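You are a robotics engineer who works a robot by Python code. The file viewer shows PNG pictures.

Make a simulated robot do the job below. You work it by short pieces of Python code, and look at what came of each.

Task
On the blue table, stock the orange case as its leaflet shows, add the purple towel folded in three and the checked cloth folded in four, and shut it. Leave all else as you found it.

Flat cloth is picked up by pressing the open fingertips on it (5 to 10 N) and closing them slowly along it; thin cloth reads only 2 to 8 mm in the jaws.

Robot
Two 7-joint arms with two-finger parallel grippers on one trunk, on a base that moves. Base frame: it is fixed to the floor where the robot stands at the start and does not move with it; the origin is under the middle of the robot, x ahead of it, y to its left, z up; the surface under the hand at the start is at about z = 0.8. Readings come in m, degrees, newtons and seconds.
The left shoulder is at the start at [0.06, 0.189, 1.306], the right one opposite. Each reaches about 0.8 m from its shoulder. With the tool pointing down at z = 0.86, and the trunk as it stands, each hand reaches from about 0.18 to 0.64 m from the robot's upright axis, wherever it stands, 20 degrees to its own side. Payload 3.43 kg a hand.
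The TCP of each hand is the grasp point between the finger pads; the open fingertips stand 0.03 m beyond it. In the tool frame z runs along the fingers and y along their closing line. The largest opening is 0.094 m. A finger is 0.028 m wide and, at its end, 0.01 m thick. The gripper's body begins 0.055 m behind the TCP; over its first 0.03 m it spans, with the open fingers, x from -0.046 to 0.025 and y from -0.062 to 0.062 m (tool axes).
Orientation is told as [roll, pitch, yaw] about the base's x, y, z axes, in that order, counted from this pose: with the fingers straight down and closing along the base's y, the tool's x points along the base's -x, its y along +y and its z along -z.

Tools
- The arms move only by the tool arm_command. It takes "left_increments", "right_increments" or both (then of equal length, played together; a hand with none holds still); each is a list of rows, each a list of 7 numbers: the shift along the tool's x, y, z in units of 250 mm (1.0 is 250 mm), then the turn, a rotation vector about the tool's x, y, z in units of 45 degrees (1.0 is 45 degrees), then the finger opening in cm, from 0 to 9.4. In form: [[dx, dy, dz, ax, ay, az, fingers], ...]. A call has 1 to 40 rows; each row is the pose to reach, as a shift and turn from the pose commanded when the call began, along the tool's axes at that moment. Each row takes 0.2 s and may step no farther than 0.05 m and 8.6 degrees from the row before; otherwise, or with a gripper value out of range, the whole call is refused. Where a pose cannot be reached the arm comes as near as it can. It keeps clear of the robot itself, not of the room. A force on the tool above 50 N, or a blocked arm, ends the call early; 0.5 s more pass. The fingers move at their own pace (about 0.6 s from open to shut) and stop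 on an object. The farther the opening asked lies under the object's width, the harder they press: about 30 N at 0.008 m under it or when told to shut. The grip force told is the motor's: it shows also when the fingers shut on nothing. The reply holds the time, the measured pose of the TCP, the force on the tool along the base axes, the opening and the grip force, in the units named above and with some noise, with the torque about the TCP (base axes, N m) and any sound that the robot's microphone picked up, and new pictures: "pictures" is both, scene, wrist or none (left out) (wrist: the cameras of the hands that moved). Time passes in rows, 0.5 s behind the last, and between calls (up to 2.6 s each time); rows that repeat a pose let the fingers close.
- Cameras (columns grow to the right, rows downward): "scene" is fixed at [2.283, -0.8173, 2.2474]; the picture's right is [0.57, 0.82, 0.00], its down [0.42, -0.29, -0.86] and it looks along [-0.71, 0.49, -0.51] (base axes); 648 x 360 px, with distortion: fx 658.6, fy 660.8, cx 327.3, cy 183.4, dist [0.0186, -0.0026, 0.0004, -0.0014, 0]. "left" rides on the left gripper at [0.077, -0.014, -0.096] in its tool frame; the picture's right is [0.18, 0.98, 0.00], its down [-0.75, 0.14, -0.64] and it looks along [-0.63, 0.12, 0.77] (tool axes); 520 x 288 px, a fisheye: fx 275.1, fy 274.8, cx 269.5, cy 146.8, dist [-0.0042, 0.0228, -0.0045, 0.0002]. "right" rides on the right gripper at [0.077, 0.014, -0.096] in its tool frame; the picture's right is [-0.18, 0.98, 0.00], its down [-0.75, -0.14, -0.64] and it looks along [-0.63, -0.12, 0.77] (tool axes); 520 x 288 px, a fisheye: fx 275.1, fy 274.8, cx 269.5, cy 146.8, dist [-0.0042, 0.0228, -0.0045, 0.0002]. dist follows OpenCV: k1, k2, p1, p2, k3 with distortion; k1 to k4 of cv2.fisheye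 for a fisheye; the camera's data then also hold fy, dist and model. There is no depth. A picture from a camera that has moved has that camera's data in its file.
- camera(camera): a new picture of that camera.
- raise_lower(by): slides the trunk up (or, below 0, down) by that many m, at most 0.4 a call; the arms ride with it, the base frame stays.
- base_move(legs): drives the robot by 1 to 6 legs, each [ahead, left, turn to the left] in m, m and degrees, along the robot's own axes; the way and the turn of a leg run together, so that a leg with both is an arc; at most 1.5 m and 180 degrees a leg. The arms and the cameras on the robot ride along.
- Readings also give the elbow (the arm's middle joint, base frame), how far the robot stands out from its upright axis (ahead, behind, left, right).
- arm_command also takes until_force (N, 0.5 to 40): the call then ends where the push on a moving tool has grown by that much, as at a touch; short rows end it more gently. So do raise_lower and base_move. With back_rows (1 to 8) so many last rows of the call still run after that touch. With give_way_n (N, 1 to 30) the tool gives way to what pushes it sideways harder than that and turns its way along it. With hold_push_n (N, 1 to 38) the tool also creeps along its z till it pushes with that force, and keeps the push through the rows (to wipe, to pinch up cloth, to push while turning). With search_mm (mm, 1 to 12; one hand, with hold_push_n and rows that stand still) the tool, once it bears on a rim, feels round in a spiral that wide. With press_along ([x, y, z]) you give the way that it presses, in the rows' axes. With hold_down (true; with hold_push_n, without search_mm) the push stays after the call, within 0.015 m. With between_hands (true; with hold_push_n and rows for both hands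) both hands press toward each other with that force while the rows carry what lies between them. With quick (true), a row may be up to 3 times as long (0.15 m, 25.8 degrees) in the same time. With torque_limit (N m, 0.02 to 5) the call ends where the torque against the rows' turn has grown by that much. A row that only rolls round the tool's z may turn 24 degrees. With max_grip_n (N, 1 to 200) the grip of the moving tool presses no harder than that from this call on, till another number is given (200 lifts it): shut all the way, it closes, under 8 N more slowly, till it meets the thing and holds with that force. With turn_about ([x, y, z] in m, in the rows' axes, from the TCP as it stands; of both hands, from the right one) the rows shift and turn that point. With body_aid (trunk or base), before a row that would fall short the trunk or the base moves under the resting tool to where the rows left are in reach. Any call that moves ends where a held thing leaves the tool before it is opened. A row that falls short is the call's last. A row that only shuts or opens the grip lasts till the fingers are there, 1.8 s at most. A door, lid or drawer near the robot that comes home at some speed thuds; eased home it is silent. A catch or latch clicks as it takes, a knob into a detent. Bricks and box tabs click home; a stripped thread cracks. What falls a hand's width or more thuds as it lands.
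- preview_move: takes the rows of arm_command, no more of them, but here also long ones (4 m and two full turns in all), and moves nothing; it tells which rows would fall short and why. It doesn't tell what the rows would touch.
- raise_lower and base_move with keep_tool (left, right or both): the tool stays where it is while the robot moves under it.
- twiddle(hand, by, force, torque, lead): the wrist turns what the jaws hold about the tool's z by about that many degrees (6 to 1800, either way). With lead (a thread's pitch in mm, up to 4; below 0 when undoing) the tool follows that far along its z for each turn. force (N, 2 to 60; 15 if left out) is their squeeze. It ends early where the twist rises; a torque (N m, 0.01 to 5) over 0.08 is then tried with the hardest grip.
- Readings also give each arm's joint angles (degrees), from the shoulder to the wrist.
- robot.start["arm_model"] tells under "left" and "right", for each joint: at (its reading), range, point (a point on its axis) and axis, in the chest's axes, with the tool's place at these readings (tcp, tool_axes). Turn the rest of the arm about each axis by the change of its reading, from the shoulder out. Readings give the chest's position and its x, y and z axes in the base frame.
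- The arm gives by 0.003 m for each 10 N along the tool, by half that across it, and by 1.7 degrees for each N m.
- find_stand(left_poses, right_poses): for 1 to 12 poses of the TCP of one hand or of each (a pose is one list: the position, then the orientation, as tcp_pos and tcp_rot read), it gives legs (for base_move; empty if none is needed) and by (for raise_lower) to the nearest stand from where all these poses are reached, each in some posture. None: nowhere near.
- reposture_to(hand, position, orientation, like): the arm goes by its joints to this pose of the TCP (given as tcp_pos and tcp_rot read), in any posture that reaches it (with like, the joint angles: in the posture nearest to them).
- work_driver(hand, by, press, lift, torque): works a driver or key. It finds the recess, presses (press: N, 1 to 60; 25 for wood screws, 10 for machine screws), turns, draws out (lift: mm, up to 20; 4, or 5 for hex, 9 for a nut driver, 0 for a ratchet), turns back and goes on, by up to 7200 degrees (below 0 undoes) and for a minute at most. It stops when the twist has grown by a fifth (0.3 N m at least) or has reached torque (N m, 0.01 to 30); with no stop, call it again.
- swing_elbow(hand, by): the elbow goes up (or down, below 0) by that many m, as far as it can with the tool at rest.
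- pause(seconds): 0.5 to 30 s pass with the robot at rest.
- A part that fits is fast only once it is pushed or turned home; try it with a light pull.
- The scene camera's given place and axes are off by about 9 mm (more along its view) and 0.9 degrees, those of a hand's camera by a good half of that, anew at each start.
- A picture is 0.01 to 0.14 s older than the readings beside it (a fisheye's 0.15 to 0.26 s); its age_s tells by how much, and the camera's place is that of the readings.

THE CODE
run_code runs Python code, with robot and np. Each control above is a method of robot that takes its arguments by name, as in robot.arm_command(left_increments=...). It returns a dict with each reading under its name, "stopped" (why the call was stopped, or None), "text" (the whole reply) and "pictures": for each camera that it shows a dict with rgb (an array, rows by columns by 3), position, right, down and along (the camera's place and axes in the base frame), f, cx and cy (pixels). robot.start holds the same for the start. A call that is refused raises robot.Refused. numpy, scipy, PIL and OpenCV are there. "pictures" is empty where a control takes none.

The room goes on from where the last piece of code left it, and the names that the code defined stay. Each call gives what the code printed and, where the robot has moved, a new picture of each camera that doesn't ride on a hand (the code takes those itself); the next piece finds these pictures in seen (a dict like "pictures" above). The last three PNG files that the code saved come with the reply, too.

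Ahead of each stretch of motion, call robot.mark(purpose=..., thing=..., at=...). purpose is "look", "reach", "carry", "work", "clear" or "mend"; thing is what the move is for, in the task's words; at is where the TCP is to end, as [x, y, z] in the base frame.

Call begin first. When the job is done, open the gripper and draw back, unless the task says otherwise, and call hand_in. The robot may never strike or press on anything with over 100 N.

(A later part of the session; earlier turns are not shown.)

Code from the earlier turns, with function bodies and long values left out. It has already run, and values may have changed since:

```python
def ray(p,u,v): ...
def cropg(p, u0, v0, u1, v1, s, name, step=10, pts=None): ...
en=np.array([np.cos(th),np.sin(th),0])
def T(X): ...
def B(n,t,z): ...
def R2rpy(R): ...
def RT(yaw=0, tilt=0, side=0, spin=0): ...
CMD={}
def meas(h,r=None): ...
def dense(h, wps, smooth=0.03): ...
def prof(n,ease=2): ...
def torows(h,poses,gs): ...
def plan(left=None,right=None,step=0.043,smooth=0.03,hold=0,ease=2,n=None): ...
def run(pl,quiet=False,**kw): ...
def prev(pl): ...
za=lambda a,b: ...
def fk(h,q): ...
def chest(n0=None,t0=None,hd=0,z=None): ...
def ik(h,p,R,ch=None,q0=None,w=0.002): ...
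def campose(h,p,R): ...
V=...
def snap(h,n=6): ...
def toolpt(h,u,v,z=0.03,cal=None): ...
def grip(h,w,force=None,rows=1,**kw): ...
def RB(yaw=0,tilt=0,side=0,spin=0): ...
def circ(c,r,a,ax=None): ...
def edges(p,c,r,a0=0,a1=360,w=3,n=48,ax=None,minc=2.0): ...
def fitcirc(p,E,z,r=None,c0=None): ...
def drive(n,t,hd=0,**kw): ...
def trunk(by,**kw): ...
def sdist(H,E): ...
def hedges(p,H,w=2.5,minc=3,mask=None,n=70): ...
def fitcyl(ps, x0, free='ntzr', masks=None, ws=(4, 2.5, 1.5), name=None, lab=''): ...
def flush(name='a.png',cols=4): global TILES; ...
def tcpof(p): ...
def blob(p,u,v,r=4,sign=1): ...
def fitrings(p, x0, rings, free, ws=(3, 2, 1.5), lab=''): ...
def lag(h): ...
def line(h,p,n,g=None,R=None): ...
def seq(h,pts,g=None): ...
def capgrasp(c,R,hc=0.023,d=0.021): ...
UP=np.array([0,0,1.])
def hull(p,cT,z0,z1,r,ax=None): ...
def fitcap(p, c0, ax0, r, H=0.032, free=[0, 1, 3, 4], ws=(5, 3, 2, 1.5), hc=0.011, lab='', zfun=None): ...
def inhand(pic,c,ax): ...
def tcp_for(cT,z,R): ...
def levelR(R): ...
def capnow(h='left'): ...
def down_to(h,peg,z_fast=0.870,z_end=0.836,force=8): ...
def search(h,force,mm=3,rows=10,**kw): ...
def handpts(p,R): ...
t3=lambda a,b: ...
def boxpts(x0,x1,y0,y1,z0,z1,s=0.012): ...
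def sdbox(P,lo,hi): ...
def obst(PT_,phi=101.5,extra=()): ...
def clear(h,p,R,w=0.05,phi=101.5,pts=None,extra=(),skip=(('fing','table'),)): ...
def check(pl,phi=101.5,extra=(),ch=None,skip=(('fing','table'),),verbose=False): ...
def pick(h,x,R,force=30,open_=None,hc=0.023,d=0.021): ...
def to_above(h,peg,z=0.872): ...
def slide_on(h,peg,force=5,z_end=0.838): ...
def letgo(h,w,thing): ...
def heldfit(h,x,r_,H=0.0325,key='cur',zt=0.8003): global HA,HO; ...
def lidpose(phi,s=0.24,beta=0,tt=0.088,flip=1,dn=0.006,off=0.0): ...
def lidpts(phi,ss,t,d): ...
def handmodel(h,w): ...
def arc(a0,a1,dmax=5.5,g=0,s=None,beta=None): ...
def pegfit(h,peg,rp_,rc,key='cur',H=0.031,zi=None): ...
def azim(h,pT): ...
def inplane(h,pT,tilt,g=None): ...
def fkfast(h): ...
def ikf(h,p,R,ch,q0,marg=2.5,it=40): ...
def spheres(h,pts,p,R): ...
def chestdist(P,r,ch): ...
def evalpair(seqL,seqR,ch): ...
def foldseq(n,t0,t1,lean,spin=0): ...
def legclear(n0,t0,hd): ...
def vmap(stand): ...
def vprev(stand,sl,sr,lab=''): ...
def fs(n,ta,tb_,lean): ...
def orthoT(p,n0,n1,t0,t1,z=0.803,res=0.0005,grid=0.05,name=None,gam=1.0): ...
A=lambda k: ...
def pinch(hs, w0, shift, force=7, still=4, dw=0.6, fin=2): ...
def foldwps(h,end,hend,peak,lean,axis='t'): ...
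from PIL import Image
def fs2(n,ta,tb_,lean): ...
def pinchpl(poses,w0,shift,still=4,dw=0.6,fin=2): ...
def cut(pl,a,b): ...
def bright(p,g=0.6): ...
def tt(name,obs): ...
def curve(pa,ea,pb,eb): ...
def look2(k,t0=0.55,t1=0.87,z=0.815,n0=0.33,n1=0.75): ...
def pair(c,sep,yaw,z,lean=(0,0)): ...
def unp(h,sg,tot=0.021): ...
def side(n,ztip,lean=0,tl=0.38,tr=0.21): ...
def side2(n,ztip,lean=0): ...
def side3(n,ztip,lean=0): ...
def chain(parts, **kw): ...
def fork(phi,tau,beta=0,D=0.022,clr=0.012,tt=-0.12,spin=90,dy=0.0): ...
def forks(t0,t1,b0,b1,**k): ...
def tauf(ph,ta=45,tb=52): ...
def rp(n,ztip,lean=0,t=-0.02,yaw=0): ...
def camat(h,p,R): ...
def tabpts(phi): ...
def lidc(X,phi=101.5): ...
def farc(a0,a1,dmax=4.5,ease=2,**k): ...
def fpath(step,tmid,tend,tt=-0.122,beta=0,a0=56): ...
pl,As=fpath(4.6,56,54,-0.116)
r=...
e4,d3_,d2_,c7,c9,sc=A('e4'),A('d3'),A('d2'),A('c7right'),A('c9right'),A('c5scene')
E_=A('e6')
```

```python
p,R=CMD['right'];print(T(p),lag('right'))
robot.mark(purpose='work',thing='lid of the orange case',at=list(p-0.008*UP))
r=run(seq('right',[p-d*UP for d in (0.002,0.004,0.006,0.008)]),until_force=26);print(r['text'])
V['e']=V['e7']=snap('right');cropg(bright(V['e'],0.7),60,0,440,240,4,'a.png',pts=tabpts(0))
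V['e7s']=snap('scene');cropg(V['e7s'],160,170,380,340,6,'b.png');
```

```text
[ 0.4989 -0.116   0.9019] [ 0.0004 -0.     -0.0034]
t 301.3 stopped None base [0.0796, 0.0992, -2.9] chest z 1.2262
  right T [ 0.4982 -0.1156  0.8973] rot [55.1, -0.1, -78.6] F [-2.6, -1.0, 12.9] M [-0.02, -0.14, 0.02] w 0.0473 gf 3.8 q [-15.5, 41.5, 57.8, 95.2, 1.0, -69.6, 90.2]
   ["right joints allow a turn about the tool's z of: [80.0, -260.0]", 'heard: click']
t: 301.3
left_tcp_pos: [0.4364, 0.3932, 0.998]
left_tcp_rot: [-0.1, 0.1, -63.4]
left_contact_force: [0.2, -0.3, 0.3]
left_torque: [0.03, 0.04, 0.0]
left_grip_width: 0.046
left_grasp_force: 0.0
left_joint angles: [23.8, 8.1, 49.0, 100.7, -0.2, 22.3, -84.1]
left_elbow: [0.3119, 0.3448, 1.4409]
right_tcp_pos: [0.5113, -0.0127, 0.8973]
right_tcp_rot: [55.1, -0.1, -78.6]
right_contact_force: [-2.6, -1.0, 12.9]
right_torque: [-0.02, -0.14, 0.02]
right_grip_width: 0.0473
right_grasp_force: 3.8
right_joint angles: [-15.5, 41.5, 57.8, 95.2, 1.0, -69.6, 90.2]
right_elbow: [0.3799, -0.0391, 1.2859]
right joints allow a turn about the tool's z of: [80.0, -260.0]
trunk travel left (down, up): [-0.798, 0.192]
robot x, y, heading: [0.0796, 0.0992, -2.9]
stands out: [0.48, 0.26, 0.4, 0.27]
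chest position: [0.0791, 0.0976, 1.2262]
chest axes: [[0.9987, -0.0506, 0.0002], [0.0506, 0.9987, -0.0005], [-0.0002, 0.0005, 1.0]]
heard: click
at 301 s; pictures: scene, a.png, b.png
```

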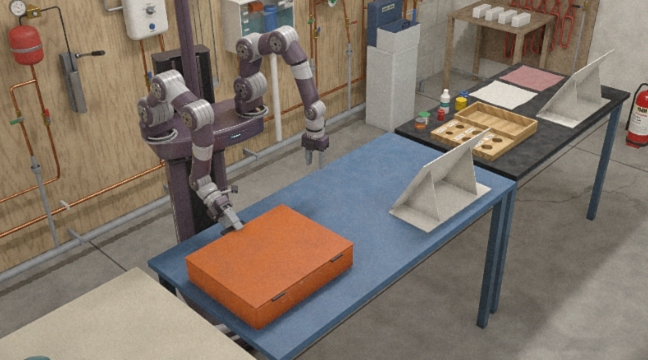

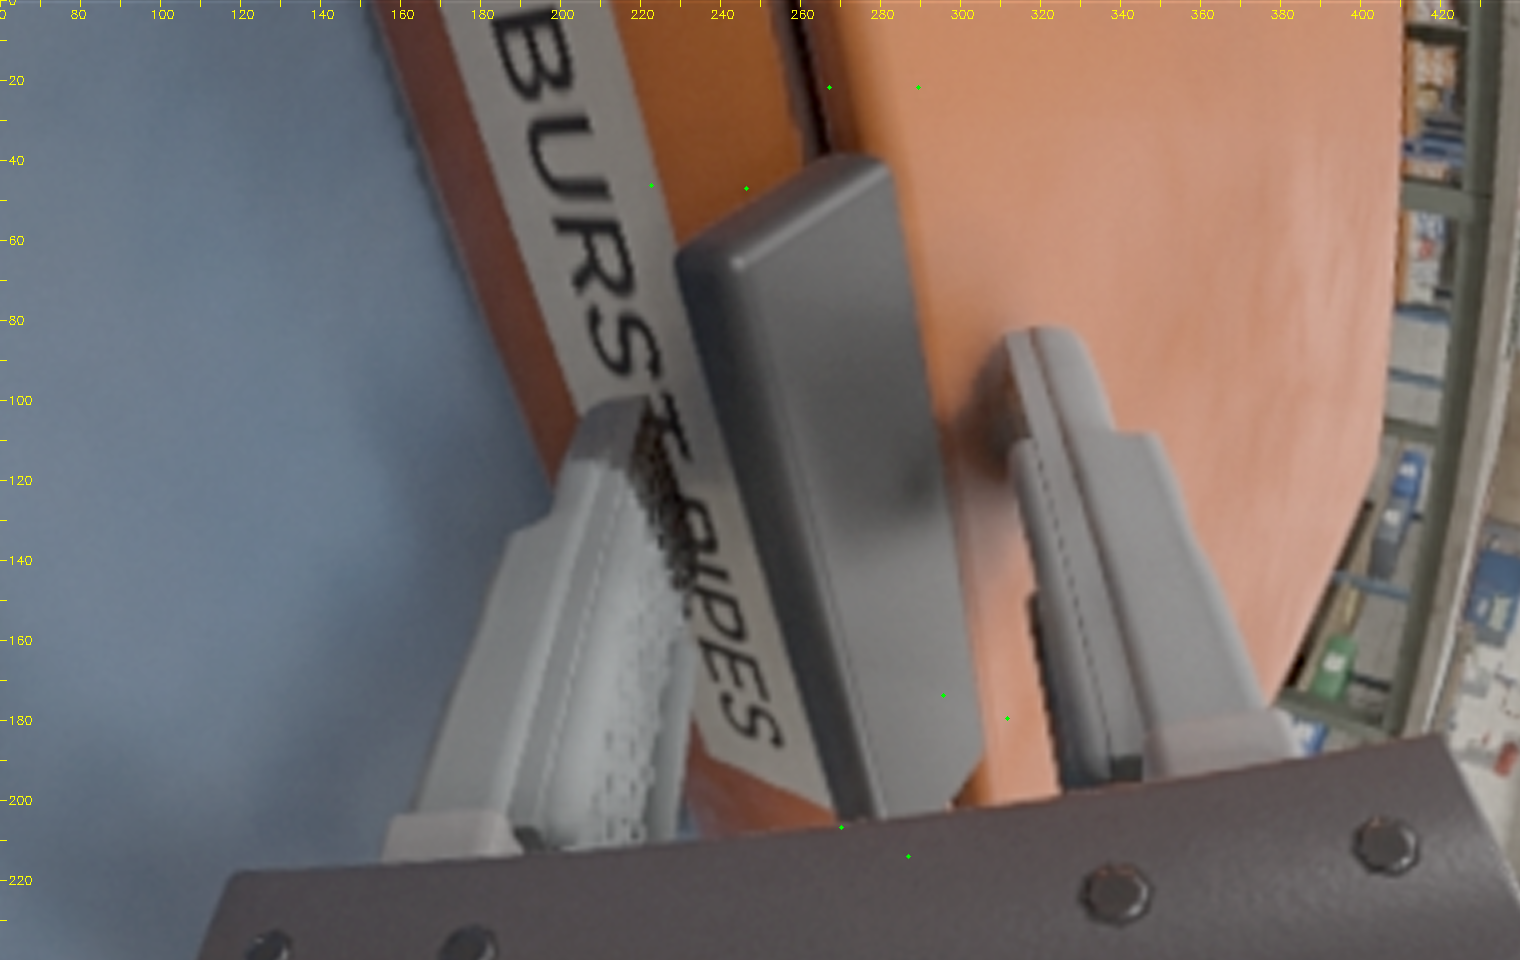

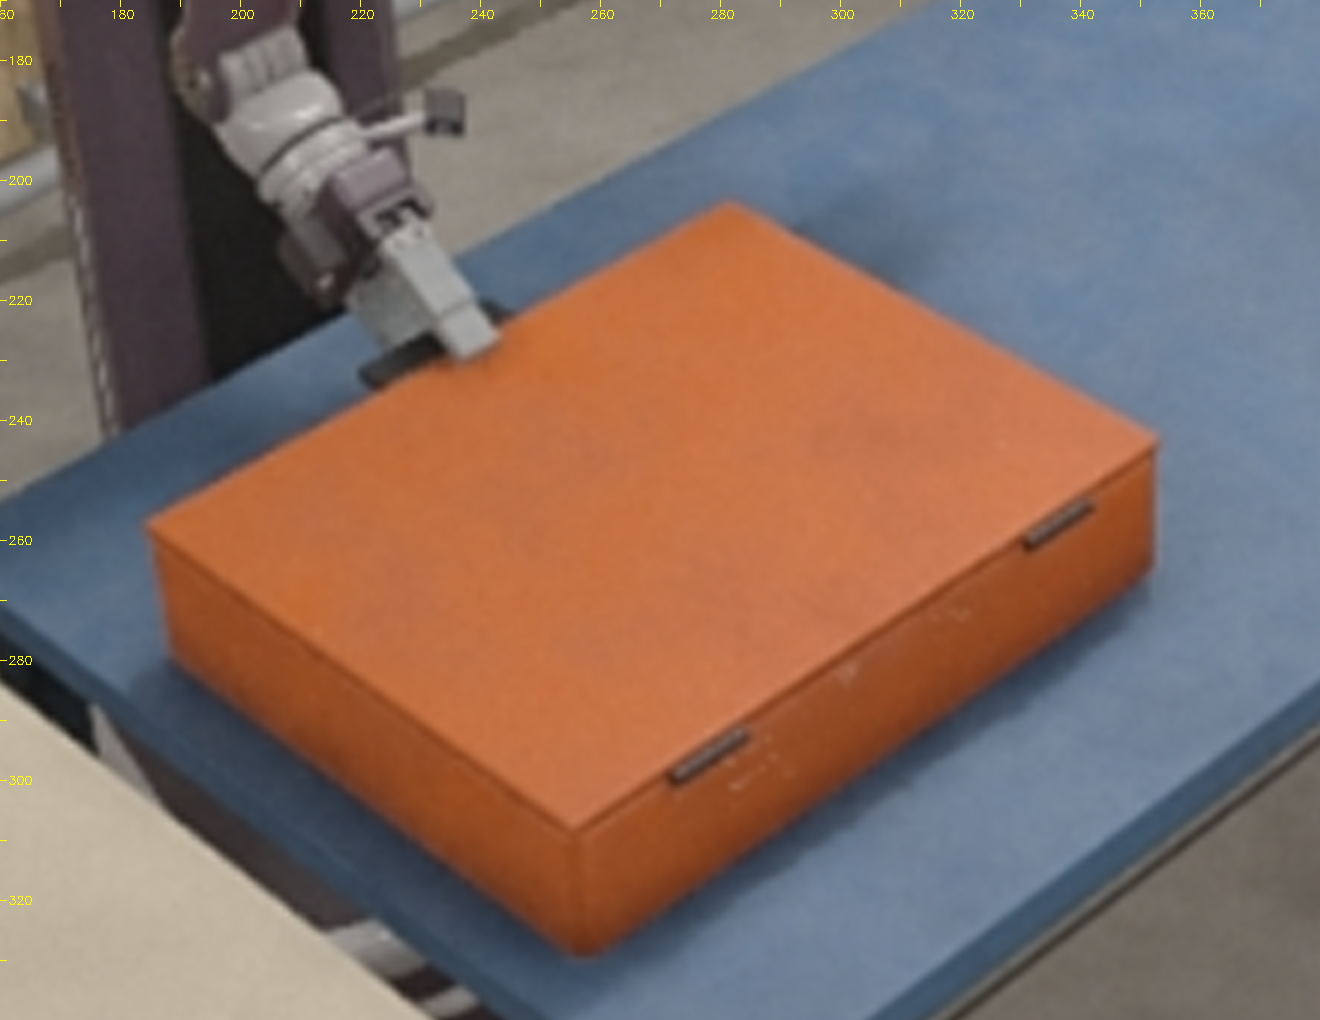

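```python
p,R=CMD['right'];print(T(p),lag('right'))
r=run(seq('right',[p-0.0025*UP]),until_force=15)
V['e']=V['e8']=snap('right')
for k in('e7','e8'):
    E_=A(k);print(k,[round(float(T(E_['position']+(0.526-E_['position']@en)/(ray(E_,u,10)@en)*ray(E_,u,10))[2]),4) for u in (256,263)])
Image.fromarray(np.hstack([cropg(bright(V[k],0.6),220,0,300,60,9,None) for k in('e7','e8')])).save('a.png')
```

```text
[ 0.4989 -0.116   0.8939] [ 0.0007 -0.0002 -0.0034]
t 301.9 stopped None base [0.0796, 0.0992, -2.9] chest z 1.2263
  right T [ 0.4981 -0.1156  0.8968] rot [55.5, -0.1, -78.6] F [-3.0, -1.5, 17.4] M [0.03, -0.35, 0.01] w 0.0481 gf 5.5 q [-15.5, 41.9, 58.0, 94.8, 1.0, -70.1, 90.2]
   ["right joints allow a turn about the tool's z of: [80.0, -260.0]"]
e7 [0.881, 0.885]
e8 [0.8807, 0.8846]
at 302 s; pictures: scene, a.png
```

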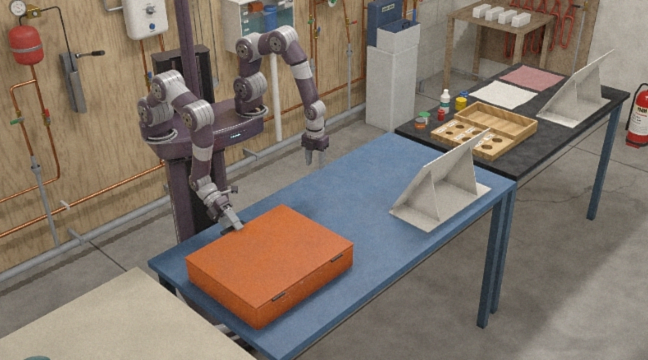

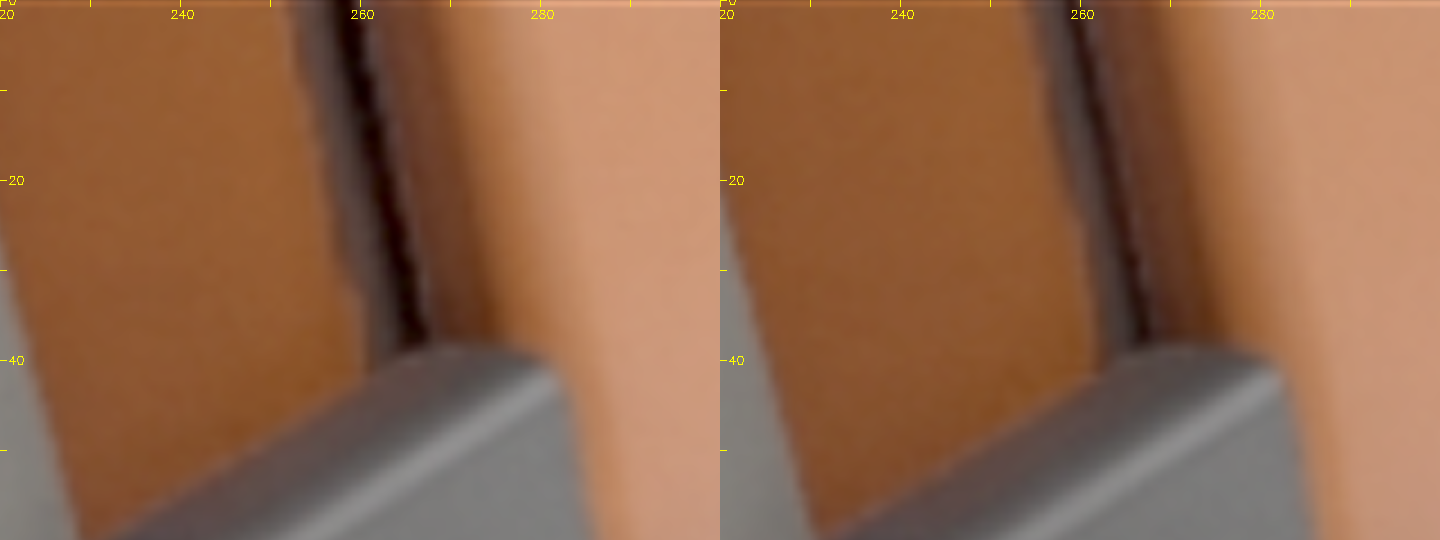

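```python
p,R=CMD['right'];pm_=meas('right')[0];print(T(p),T(pm_))
p1=np.array([p[0],p[1],pm_[2]+0.001]);z_=R[:,2]
pl=chain([lambda:{'right':([(p1,R)],[6.2])},dict(right=[(p1-0.045*z_,R,6.8),(B(0.462,-0.116,1.0),RT(0,42,0,-90),7.5)],step=0.03,smooth=0.012,hold=1)])
print([tuple(np.round(T(q),3)) for q,_ in pl['right'][0]])
r=prev(pl)
if 'every row' in r['text']:
    robot.mark(purpose='clear',thing='lid of the orange case',at=list(pl['right'][0][-1][0]))
    r=run(pl);print([l for l in r['text'].split('\n') if 'heard' in l])
    V['z']=snap('right');V['zs']=snap('scene',10)
    Image.fromarray(bright(V['z'],0.75)['rgb']).resize((1300,720),Image.BICUBIC).save('a.png')
    cropg(V['zs'],160,170,380,340,6,'b.png')
    s0_=robot.start['pictures']['scene']['rgb']
    Image.fromarray(np.vstack([s0_,V['zs']['rgb']])).resize((1296,1440),Image.BICUBIC).save('c.png')
```

```text
[ 0.4981 -0.1156  0.8968] [ 0.4981 -0.1156  0.8968]
[(np.float64(0.498), np.float64(-0.116), np.float64(0.898)), (np.float64(0.491), np.float64(-0.116), np.float64(0.902)), (np.float64(0.478), np.float64(-0.116), np.float64(0.912)), (np.float64(0.462), np.float64(-0.115), np.float64(0.928)), (np.float64(0.461), np.float64(-0.116), np.float64(0.952)), (np.float64(0.462), np.float64(-0.116), np.float64(0.976)), (np.float64(0.462), np.float64(-0.116), np.float64(0.992)), (np.float64(0.462), np.float64(-0.116), np.float64(1.0)), (np.float64(0.462), np.float64(-0.116), np.float64(1.0))]
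9 rows: every row is in reach
t 304.5 stopped None base [0.0796, 0.0992, -2.9] chest z 1.2259
  right T [ 0.4661 -0.1164  0.9955] rot [40.6, 0.2, -78.1] F [0.6, -0.3, 1.3] M [0.02, 0.16, 0.03] w 0.0741 gf 0.1 q [-14.9, 15.7, 46.1, 120.4, -0.1, -43.0, 90.4]
   ["right joints allow a turn about the tool's z of: [80.0, -260.0]"]
[]
at 305 s; pictures: scene, a.png, b.png, c.png
```

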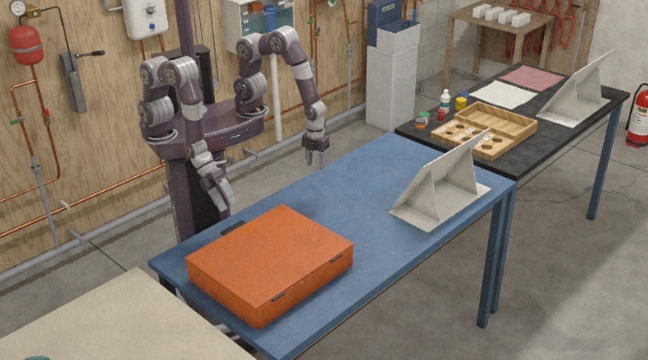

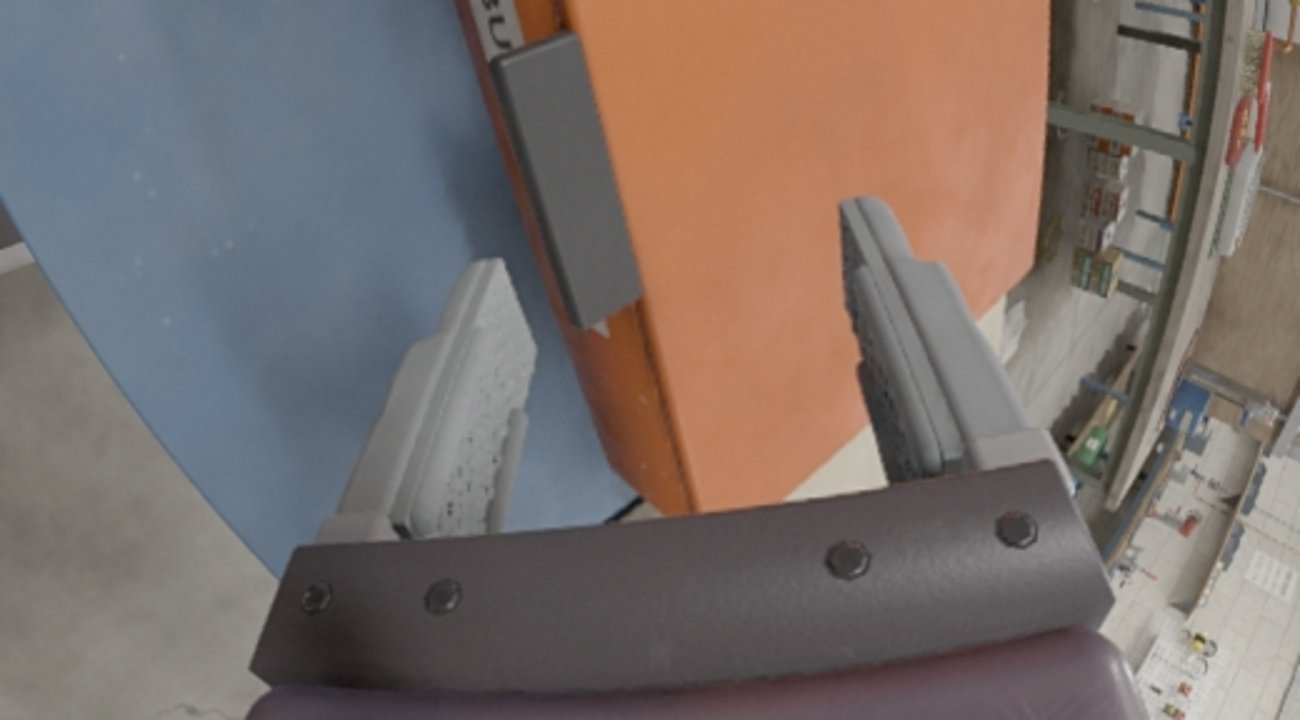

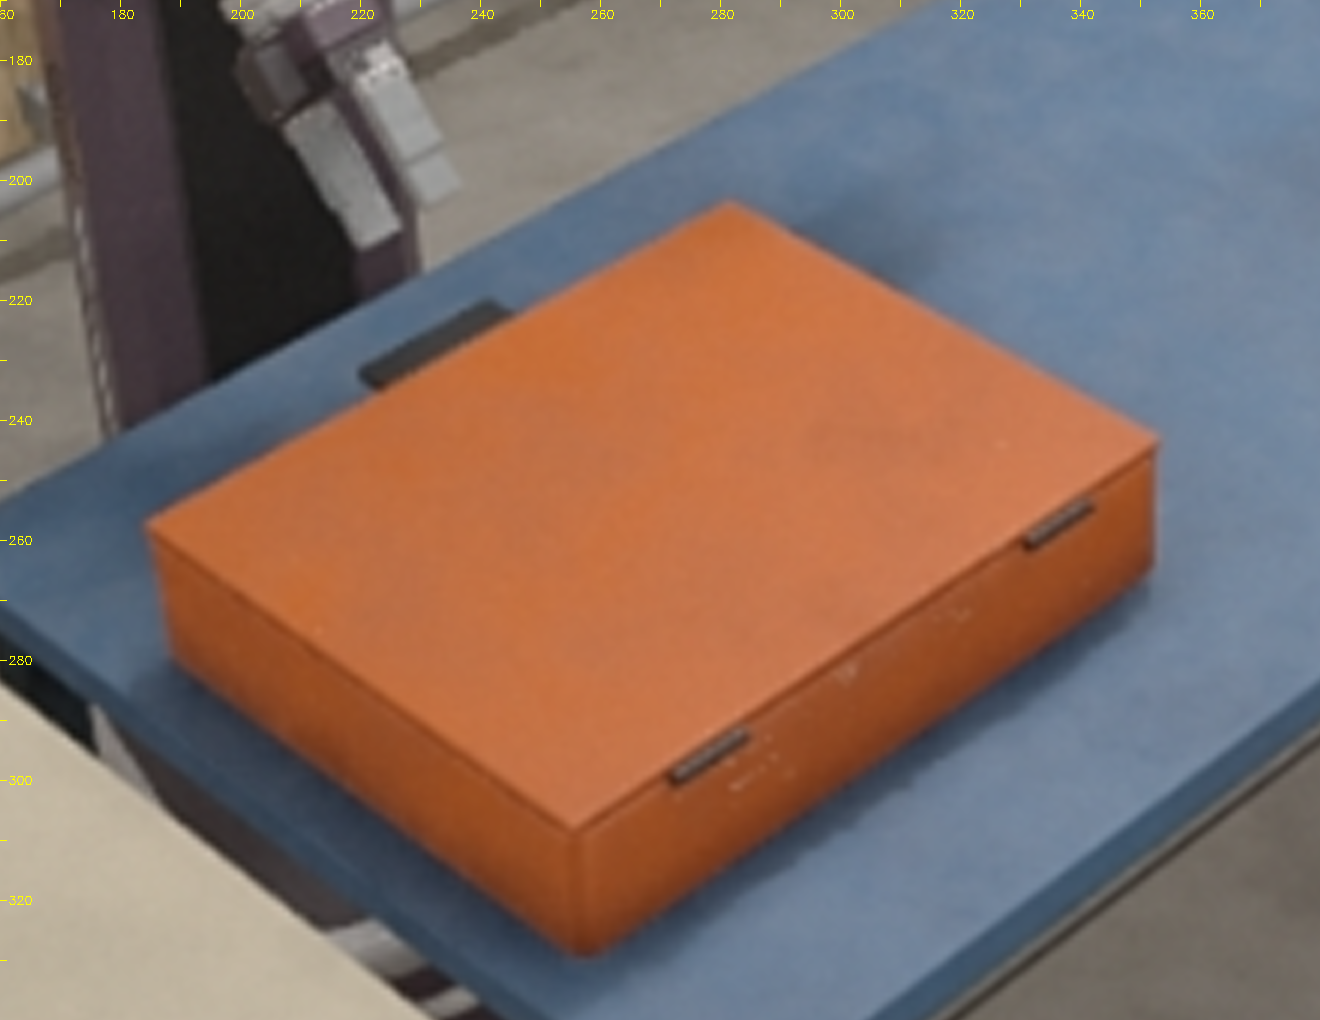

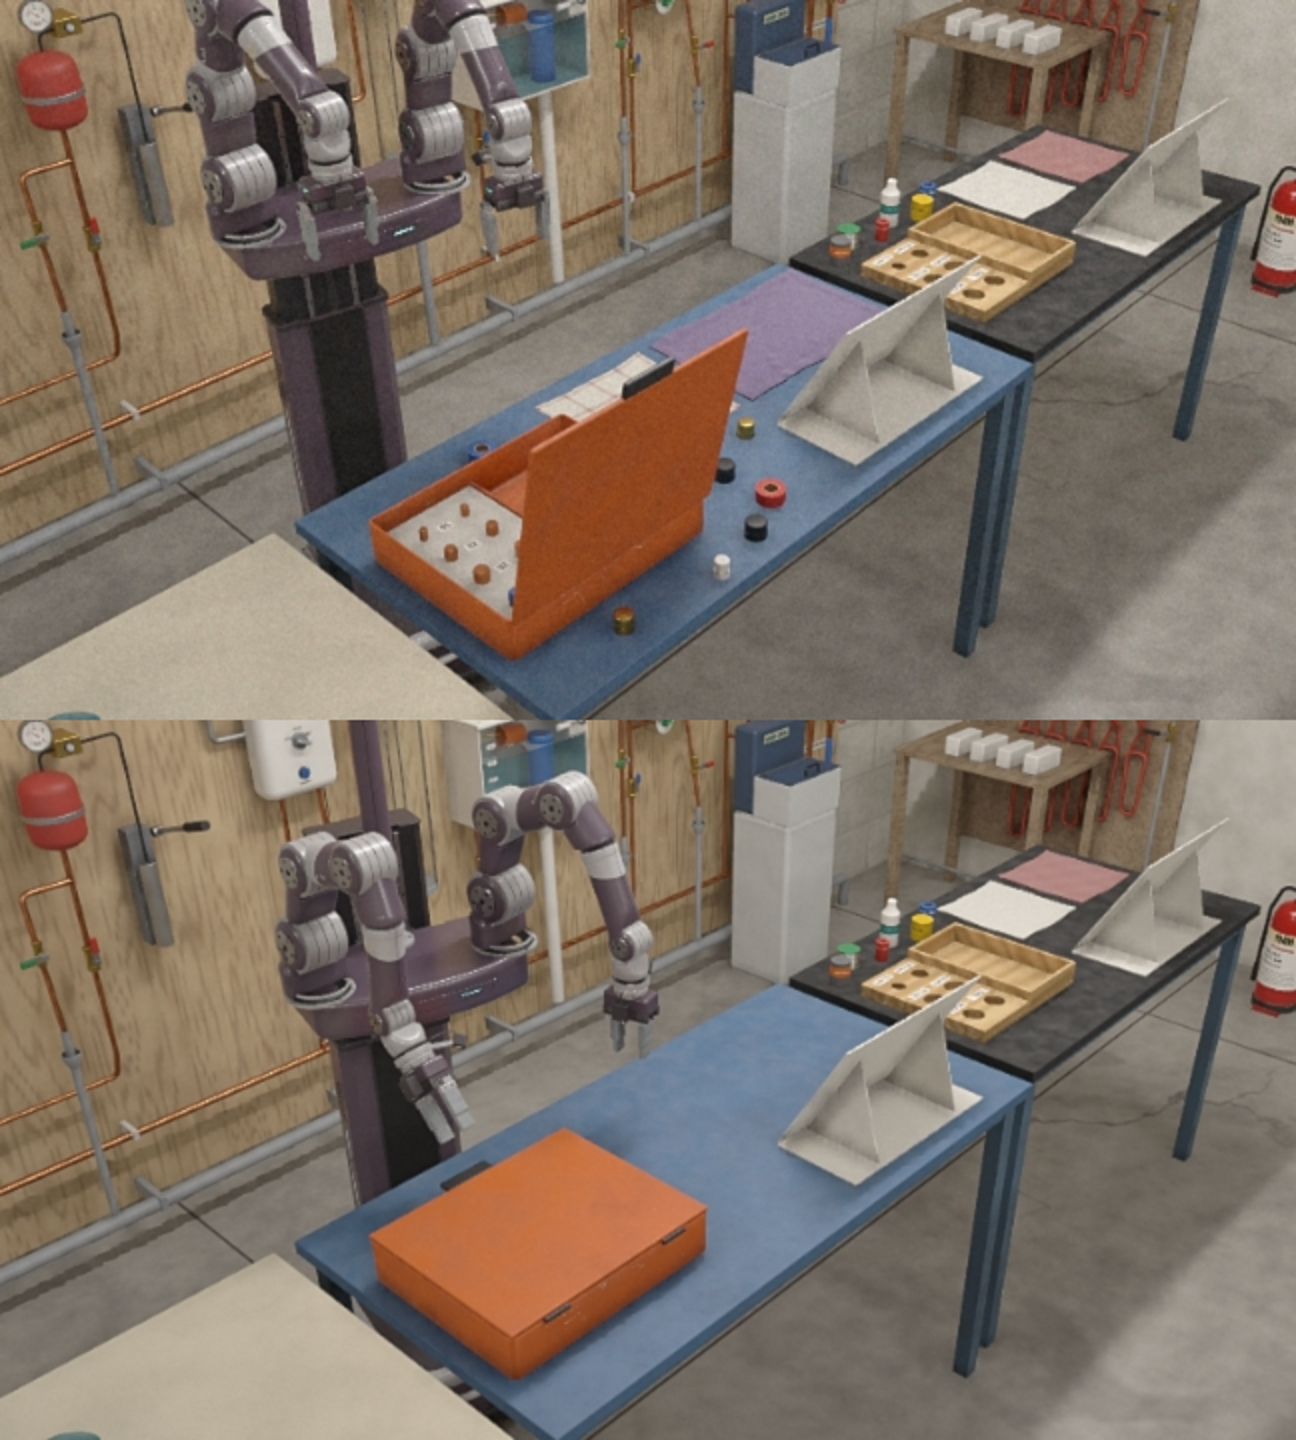

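Request:
hand_in()

```text
Handed in.
```

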